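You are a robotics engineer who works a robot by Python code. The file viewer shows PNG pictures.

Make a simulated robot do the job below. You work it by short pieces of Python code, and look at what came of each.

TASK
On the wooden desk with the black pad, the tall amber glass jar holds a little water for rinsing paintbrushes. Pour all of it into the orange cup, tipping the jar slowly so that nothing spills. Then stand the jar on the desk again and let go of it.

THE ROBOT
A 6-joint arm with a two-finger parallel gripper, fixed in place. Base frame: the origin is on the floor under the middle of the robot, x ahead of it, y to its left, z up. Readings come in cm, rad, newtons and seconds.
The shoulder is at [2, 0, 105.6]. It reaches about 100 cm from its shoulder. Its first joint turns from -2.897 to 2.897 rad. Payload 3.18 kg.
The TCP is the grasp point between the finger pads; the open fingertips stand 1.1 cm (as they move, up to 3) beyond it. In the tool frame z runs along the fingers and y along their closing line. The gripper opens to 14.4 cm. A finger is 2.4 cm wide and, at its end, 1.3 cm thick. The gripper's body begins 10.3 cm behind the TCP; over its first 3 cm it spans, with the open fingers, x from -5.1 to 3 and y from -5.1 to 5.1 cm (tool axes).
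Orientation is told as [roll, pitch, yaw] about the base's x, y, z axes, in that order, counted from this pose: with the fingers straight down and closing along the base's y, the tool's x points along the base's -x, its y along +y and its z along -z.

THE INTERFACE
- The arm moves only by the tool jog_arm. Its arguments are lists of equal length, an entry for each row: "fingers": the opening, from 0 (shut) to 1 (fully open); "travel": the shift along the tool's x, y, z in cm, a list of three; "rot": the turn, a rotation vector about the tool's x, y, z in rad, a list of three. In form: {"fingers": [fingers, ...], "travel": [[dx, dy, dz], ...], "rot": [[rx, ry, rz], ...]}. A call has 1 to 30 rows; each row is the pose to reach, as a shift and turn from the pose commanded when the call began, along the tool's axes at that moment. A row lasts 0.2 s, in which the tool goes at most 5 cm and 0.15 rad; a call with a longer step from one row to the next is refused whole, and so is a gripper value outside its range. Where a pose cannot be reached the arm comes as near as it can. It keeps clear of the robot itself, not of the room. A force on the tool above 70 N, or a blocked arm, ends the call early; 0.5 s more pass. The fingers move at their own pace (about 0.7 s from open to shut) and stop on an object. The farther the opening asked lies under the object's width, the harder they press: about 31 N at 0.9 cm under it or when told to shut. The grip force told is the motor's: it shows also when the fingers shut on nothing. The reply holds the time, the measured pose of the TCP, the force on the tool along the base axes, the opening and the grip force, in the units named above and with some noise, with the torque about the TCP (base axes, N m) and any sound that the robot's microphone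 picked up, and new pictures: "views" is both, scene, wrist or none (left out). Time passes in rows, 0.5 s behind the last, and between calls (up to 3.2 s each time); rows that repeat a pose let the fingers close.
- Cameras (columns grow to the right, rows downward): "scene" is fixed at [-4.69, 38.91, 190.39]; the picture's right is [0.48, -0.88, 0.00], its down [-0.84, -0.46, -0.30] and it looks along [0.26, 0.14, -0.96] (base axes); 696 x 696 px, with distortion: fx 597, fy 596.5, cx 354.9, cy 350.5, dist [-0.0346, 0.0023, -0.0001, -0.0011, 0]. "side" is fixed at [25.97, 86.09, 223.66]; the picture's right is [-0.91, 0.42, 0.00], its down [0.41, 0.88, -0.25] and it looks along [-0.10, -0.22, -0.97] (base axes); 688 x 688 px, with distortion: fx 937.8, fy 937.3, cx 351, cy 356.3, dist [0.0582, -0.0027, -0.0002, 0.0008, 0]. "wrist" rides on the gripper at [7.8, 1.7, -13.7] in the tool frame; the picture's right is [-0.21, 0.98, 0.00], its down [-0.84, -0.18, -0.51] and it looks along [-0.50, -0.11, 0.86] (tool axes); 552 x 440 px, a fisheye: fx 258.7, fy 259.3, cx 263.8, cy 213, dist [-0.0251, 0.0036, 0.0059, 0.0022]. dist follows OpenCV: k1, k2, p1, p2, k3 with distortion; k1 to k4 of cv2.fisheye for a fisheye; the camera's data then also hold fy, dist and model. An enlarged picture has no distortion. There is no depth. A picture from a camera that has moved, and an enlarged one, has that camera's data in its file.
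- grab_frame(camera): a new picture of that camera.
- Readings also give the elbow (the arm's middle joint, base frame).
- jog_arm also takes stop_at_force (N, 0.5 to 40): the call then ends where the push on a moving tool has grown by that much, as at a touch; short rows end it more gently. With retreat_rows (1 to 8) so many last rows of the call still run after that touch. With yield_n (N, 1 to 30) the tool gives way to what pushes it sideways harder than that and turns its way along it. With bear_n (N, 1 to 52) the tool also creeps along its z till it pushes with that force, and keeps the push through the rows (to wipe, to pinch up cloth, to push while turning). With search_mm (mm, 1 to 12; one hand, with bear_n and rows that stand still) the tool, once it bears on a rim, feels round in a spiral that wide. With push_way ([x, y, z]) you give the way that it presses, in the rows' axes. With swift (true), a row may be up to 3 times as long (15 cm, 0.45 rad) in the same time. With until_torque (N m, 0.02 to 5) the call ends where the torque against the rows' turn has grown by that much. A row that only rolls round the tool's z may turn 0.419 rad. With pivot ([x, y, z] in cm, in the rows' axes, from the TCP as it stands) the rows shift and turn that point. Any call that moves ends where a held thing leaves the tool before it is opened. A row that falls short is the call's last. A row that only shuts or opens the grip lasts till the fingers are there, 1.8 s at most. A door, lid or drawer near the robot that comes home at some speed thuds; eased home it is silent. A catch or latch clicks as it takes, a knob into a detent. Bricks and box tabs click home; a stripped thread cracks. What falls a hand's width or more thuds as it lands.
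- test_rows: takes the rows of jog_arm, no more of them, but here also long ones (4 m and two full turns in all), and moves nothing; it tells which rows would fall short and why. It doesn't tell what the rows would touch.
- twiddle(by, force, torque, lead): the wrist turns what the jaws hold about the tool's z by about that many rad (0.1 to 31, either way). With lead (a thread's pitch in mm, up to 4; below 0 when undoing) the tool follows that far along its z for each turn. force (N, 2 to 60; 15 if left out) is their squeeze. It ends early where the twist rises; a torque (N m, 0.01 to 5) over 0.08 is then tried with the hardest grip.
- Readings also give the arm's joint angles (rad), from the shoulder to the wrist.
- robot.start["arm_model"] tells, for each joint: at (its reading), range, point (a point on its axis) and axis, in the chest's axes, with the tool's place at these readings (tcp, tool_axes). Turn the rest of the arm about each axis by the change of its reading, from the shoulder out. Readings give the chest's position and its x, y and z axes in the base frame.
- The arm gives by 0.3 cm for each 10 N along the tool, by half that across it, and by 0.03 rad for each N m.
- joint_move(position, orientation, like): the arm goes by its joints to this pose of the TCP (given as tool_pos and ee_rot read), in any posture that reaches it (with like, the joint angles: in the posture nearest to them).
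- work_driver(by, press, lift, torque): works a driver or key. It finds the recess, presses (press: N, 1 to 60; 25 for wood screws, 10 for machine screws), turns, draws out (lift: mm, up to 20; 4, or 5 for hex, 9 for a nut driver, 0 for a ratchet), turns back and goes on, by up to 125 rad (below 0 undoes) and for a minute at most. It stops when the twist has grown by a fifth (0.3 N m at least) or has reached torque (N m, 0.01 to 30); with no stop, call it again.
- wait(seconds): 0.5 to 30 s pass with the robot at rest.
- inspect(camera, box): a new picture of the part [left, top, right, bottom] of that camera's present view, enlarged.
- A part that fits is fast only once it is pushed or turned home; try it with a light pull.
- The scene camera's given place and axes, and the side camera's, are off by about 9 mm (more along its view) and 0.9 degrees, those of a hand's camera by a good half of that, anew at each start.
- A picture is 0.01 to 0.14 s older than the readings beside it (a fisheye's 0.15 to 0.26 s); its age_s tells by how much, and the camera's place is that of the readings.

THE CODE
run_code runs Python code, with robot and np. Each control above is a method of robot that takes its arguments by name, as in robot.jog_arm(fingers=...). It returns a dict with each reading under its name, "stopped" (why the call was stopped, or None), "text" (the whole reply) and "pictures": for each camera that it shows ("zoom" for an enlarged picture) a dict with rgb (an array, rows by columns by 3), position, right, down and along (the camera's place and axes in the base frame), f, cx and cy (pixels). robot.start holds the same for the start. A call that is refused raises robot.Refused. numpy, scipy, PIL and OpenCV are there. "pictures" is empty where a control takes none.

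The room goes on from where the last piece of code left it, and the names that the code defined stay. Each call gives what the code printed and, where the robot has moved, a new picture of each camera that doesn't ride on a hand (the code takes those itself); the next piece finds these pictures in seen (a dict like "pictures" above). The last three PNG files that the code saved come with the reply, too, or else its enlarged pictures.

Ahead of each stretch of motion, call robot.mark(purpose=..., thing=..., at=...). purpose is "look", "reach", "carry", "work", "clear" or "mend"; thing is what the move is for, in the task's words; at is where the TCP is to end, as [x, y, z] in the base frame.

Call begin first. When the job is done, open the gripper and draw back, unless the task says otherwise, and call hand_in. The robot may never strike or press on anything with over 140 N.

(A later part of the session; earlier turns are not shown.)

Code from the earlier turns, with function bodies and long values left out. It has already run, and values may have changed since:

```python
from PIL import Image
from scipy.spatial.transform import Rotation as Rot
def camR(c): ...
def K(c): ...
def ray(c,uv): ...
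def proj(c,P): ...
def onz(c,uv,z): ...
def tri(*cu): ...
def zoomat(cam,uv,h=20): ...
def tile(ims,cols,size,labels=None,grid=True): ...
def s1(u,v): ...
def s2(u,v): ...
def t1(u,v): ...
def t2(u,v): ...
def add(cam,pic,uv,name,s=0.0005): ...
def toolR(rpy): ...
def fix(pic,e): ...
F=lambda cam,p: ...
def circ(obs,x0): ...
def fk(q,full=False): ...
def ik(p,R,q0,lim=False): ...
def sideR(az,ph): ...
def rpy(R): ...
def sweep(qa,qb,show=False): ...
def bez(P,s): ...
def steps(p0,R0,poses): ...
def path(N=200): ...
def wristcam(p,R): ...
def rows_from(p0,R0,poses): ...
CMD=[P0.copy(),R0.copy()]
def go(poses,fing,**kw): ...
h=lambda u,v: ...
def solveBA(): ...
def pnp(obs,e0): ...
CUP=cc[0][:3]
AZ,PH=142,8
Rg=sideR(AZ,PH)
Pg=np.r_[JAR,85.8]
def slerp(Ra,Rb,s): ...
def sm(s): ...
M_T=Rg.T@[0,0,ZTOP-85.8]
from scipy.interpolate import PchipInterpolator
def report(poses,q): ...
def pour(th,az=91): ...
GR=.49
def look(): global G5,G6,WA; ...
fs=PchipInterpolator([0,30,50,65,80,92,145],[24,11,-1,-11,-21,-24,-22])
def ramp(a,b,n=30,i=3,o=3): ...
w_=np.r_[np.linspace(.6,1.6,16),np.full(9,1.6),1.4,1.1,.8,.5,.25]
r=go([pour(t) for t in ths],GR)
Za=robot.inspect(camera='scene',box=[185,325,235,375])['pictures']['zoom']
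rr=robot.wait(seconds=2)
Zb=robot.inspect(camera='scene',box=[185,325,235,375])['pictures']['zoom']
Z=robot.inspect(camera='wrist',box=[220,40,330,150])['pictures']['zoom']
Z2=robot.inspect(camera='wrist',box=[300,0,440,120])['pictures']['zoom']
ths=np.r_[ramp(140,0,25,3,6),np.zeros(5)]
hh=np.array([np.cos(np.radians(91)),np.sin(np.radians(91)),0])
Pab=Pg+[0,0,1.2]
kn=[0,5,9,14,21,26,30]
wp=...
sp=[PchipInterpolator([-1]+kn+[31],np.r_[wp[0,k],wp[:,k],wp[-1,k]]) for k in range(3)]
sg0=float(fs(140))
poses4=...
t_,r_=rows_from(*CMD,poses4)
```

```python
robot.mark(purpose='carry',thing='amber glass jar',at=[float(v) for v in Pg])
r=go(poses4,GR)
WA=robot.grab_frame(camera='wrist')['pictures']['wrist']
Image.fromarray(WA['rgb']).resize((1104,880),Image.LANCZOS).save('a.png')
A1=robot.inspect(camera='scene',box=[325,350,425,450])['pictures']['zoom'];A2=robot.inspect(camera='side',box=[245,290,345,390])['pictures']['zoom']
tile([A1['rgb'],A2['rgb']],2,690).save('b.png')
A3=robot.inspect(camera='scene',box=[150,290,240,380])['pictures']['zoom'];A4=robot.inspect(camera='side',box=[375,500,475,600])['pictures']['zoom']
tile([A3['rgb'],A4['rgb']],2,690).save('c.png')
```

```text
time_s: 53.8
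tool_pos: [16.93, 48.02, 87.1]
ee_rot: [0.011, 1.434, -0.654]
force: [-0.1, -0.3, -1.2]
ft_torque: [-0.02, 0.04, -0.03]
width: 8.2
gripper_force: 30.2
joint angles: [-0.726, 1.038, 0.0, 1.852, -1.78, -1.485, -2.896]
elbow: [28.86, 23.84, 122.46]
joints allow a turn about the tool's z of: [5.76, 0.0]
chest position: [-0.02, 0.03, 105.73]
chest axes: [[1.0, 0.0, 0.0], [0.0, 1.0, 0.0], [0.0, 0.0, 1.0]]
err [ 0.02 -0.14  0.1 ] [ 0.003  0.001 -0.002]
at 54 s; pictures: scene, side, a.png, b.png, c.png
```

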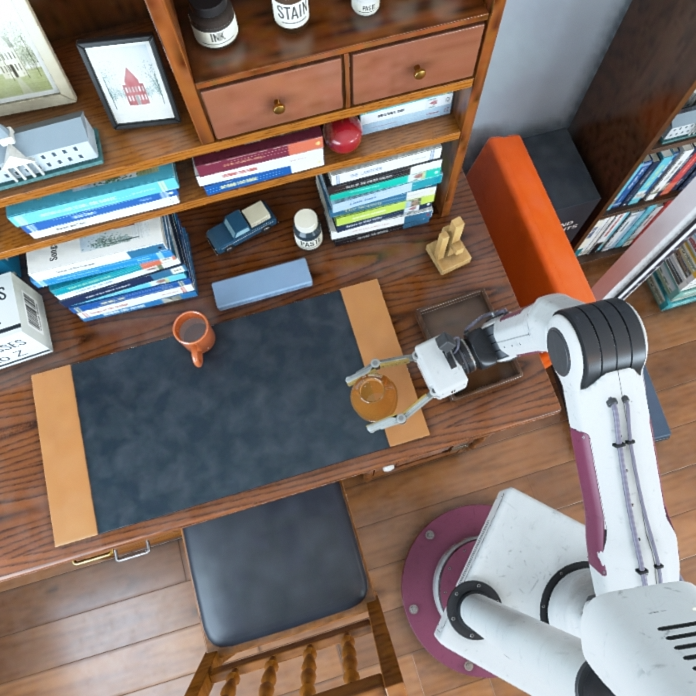

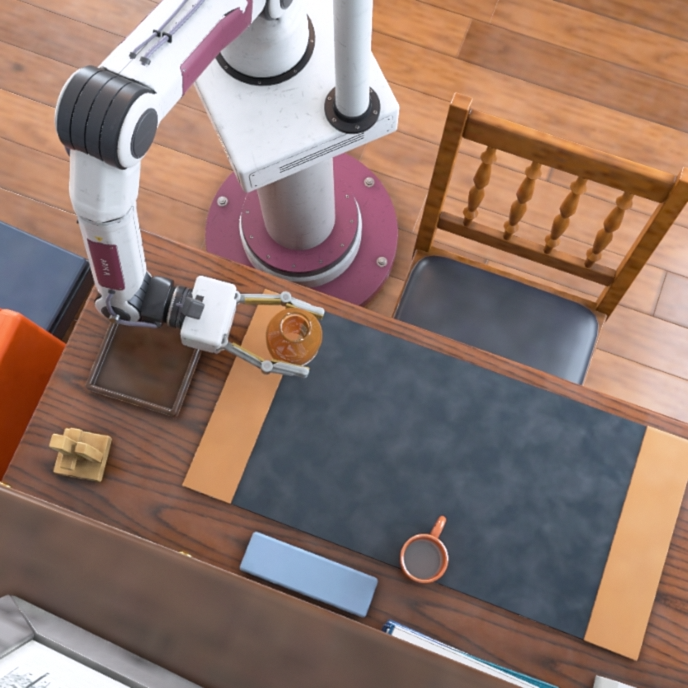

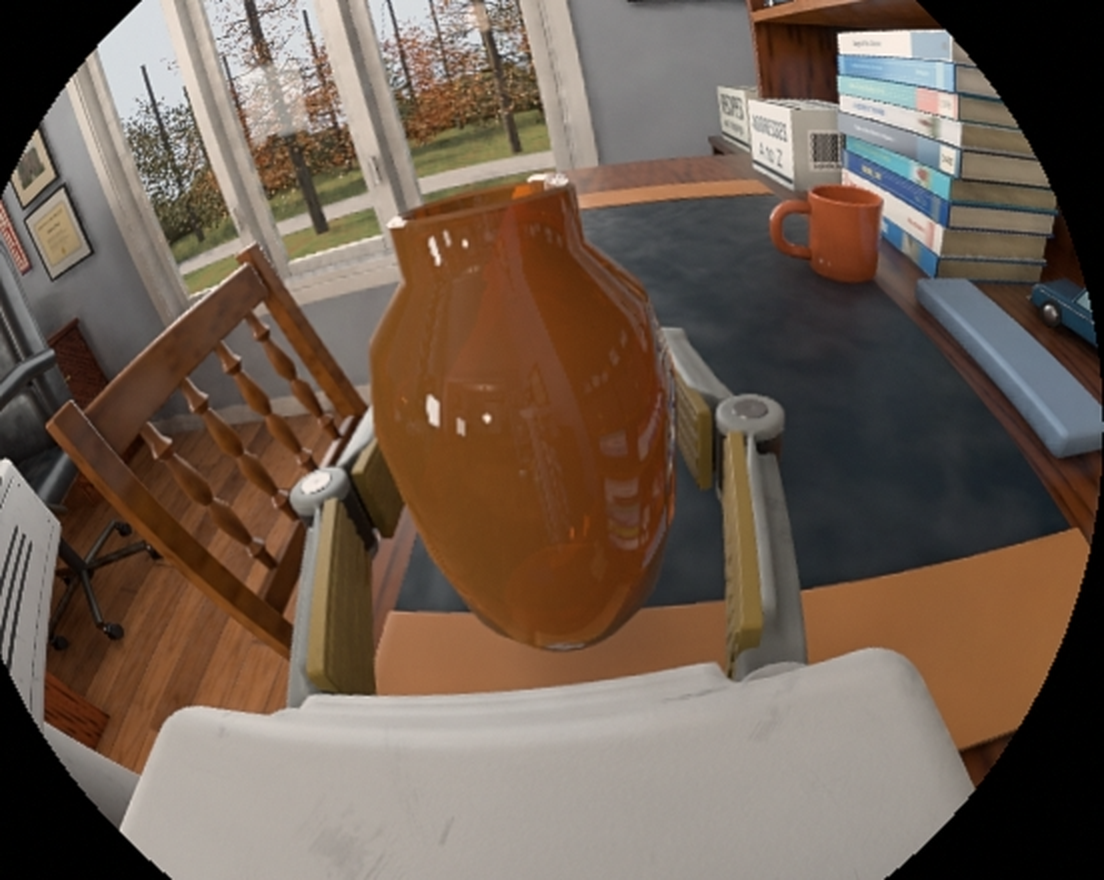

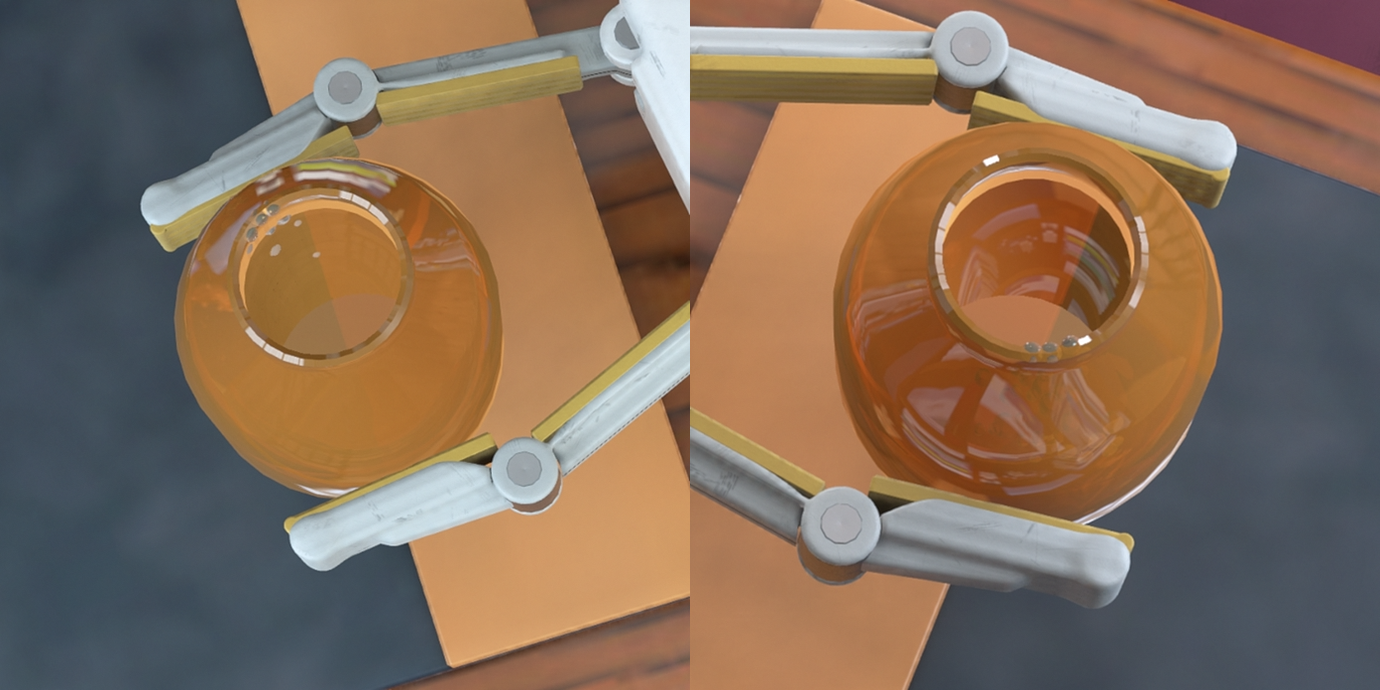

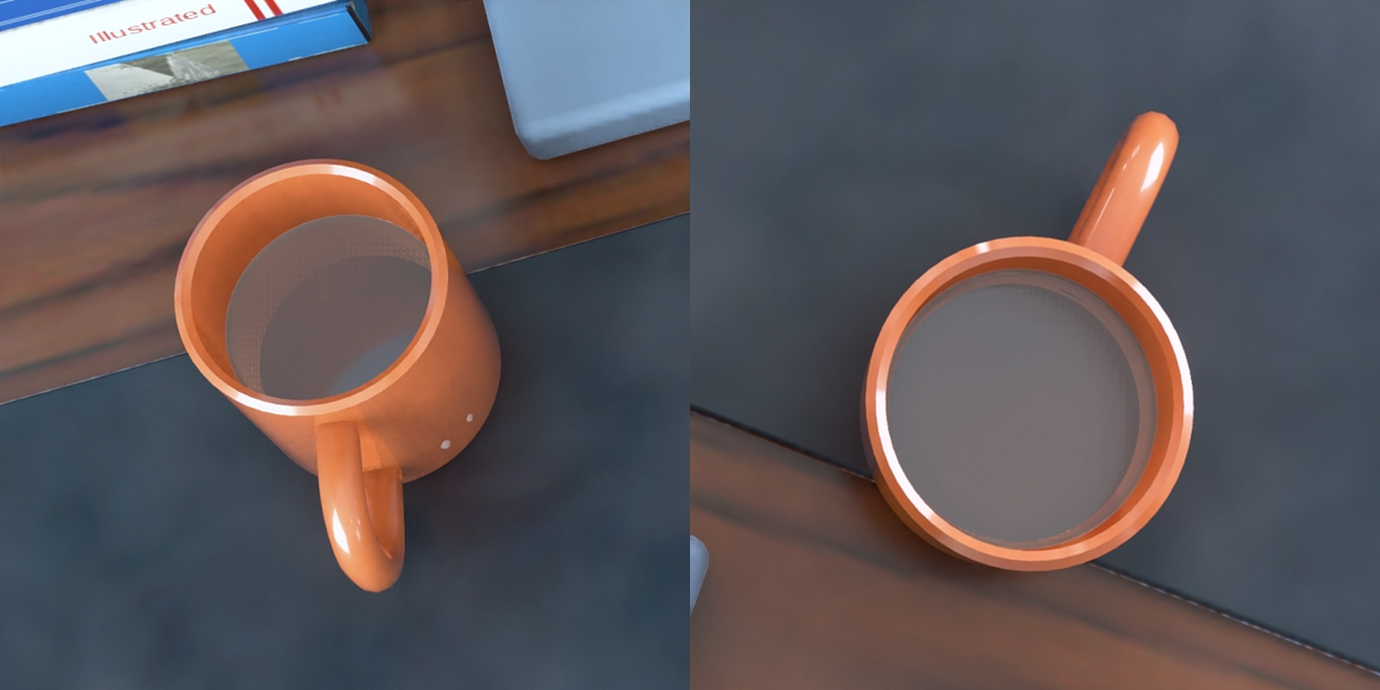

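```python
robot.mark(purpose='carry',thing='amber glass jar',at=[float(v) for v in Pg])
r=go([(Pg+[0,0,d],Rg) for d in [1.0,.7,.4,.18,.03,-.08,-.15]],GR,stop_at_force=5)
```

```text
time_s: 56.1
tool_pos: [17.01, 48.12, 85.88]
ee_rot: [0.026, 1.434, -0.637]
force: [-0.3, 1.6, 0.8]
ft_torque: [0.05, 0.0, 0.0]
width: 8.2
gripper_force: 30.1
joint angles: [-0.73, 1.066, 0.0, 1.838, -1.777, -1.48, -2.911]
elbow: [29.07, 24.19, 121.22]
joints allow a turn about the tool's z of: [5.76, 0.0]
chest position: [-0.02, 0.03, 105.73]
chest axes: [[1.0, 0.0, 0.0], [0.0, 1.0, 0.0], [0.0, 0.0, 1.0]]
stopped in row 7: the force on the tool changed by as much as was asked; the commanded pose now lies on the row's line, as far along as the tool got
STOPPED stopped in row 7: the force on the tool changed by as much as was asked; the commanded pose now lies on the row's line, as far along as the tool got
err [ 0.1  -0.04  0.23] [0.005 0.    0.   ]
at 56 s; pictures: scene, side
```

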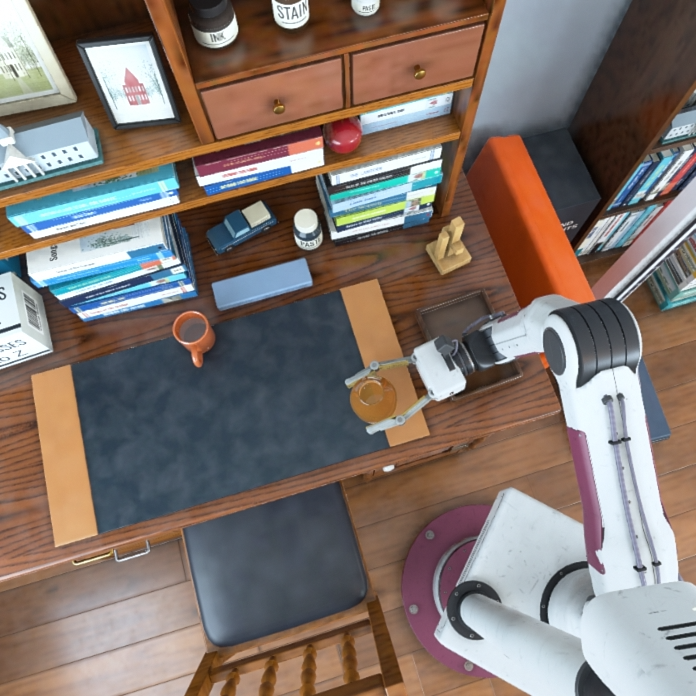

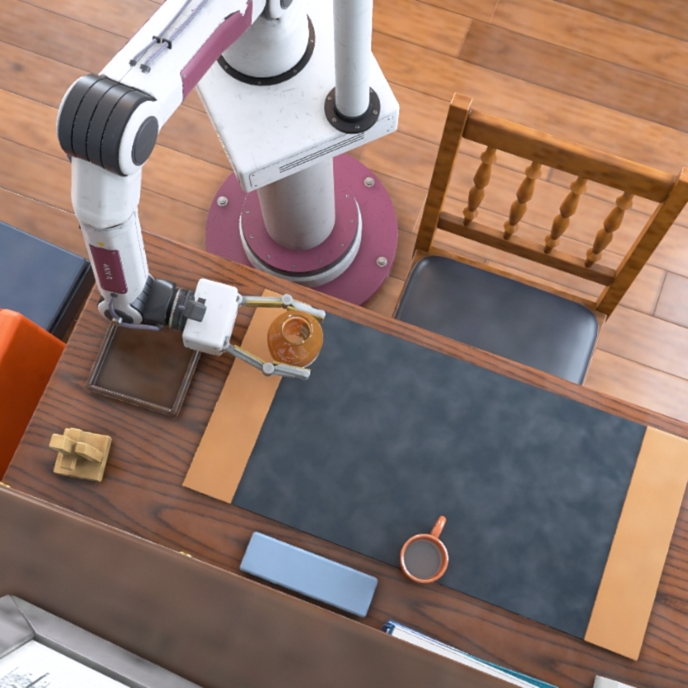

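```python
CMD[0]=Pg.copy();CMD[1]=Rg.copy()
Pend=Pg-16*Rg[:,2]+[0,0,9]
ctrl5=[Pg,Pg-7*Rg[:,2],Pg-13*Rg[:,2]+[0,0,3],Pend]
poses5=[(Pg,Rg)]*3+[(bez(ctrl5,sm(i/14)),Rg) for i in range(1,15)]
fg=[.6,.72,.86]+[1]*14
t_,r_=rows_from(*CMD,poses5);tt=robot.test_rows(fingers=fg,travel=t_,rot=r_)['text'];print(tt)
if 'every row' in tt:
    robot.mark(purpose='clear',thing='amber glass jar',at=[float(v) for v in Pend])
    r=go(poses5,fg)
    WA=robot.grab_frame(camera='wrist')['pictures']['wrist']
    Image.fromarray(WA['rgb']).resize((1104,880),Image.LANCZOS).save('a.png')
    A1=robot.inspect(camera='scene',box=[325,350,425,450])['pictures']['zoom'];A2=robot.inspect(camera='side',box=[245,290,345,390])['pictures']['zoom']
    tile([A1['rgb'],A2['rgb']],2,690).save('b.png')
    A3=robot.inspect(camera='scene',box=[100,250,320,470])['pictures']['zoom'];A4=robot.inspect(camera='side',box=[290,390,530,630])['pictures']['zoom']
    tile([A3['rgb'],A4['rgb']],2,690).save('c.png')
```

```text
every row is in reach
time_s: 60.7
tool_pos: [29.4, 38.44, 97.03]
ee_rot: [0.005, 1.426, -0.658]
force: [0.2, 0.1, 0.5]
ft_torque: [0.02, 0.02, -0.01]
width: 14.42
gripper_force: 0.1
joint angles: [-0.431, 0.874, 0.0, 1.733, -2.058, -1.677, -2.67]
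elbow: [31.67, 13.52, 127.66]
joints allow a turn about the tool's z of: [5.585, -0.349]
chest position: [-0.02, 0.03, 105.73]
chest axes: [[1.0, 0.0, 0.0], [0.0, 1.0, 0.0], [0.0, 0.0, 1.0]]
err [0.005 0.035 0.003] [-0.003 -0.005  0.   ]
at 61 s; pictures: scene, side, a.png, b.png, c.png
```

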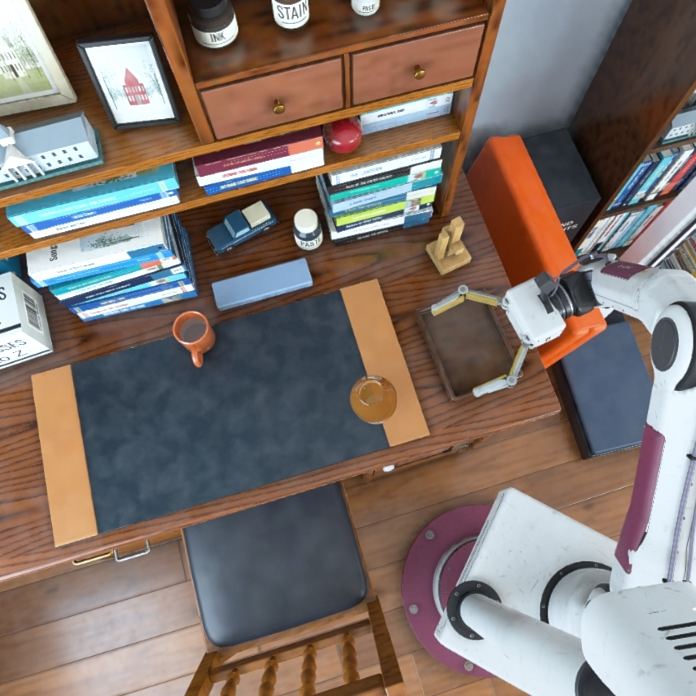

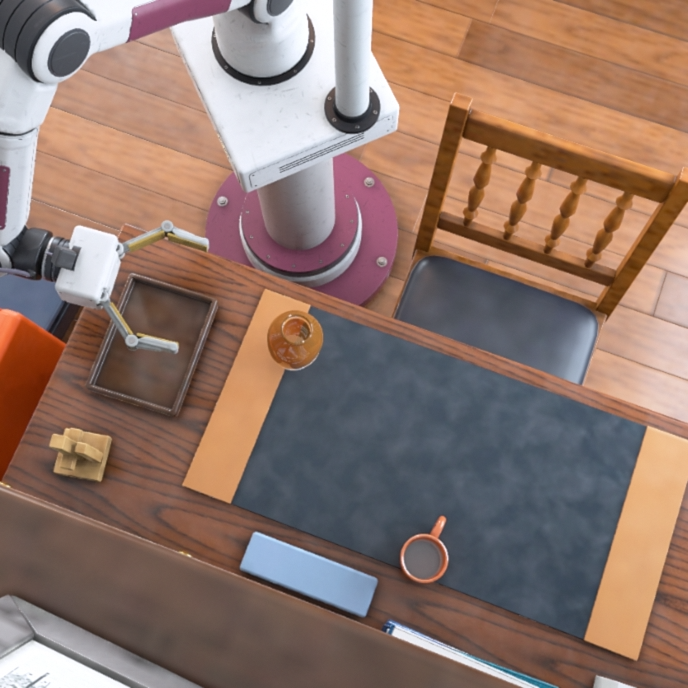

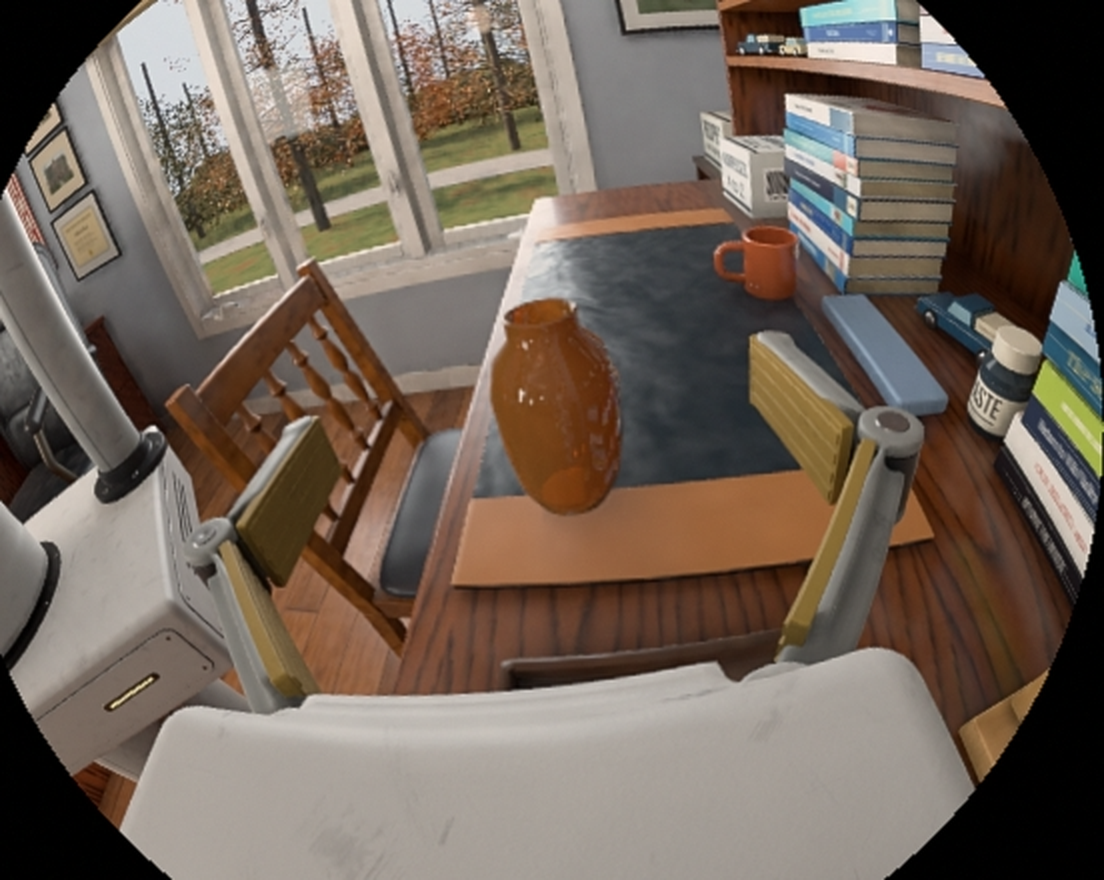

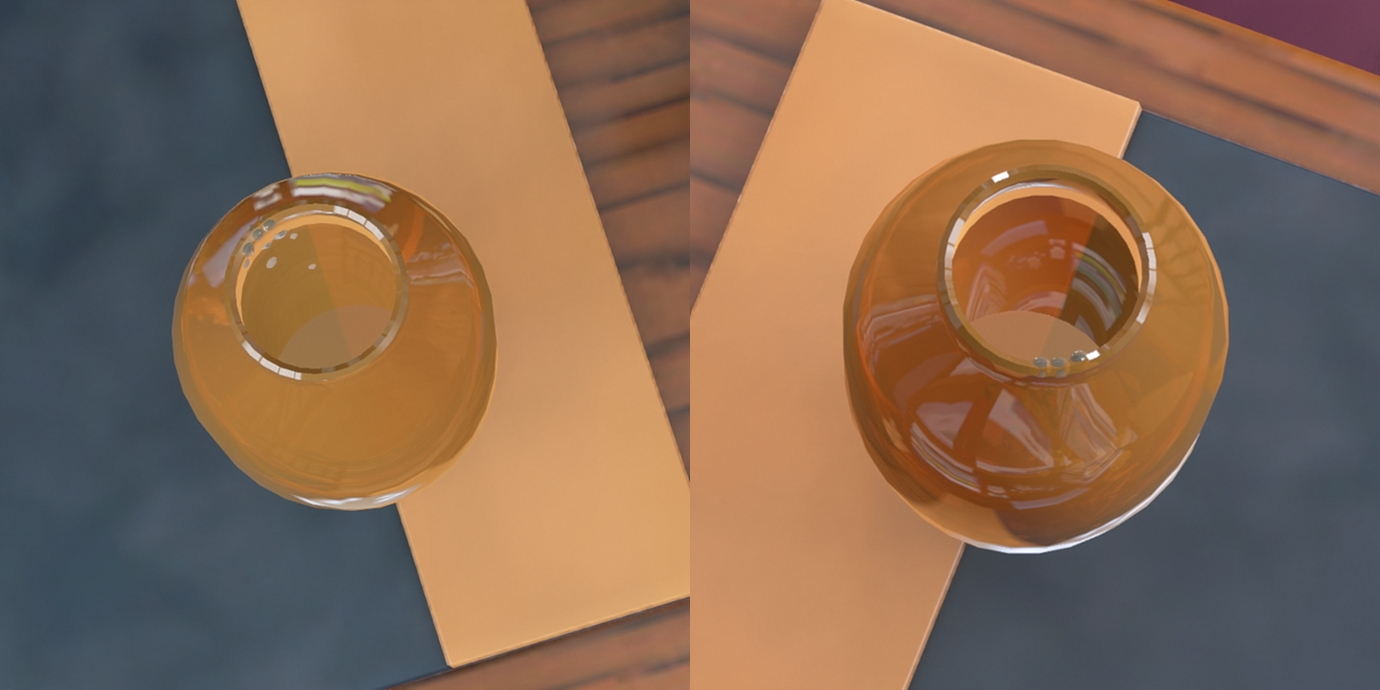

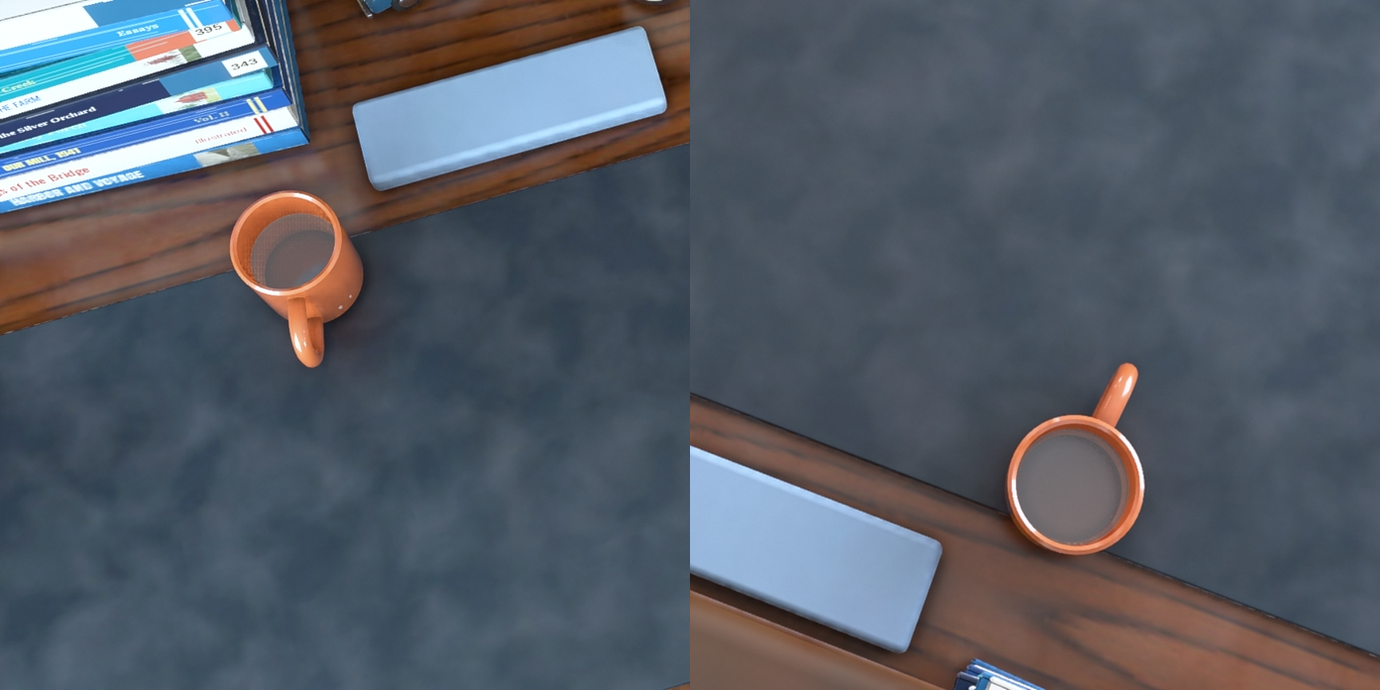

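Request:
hand_in()

```text
Handed in.
```

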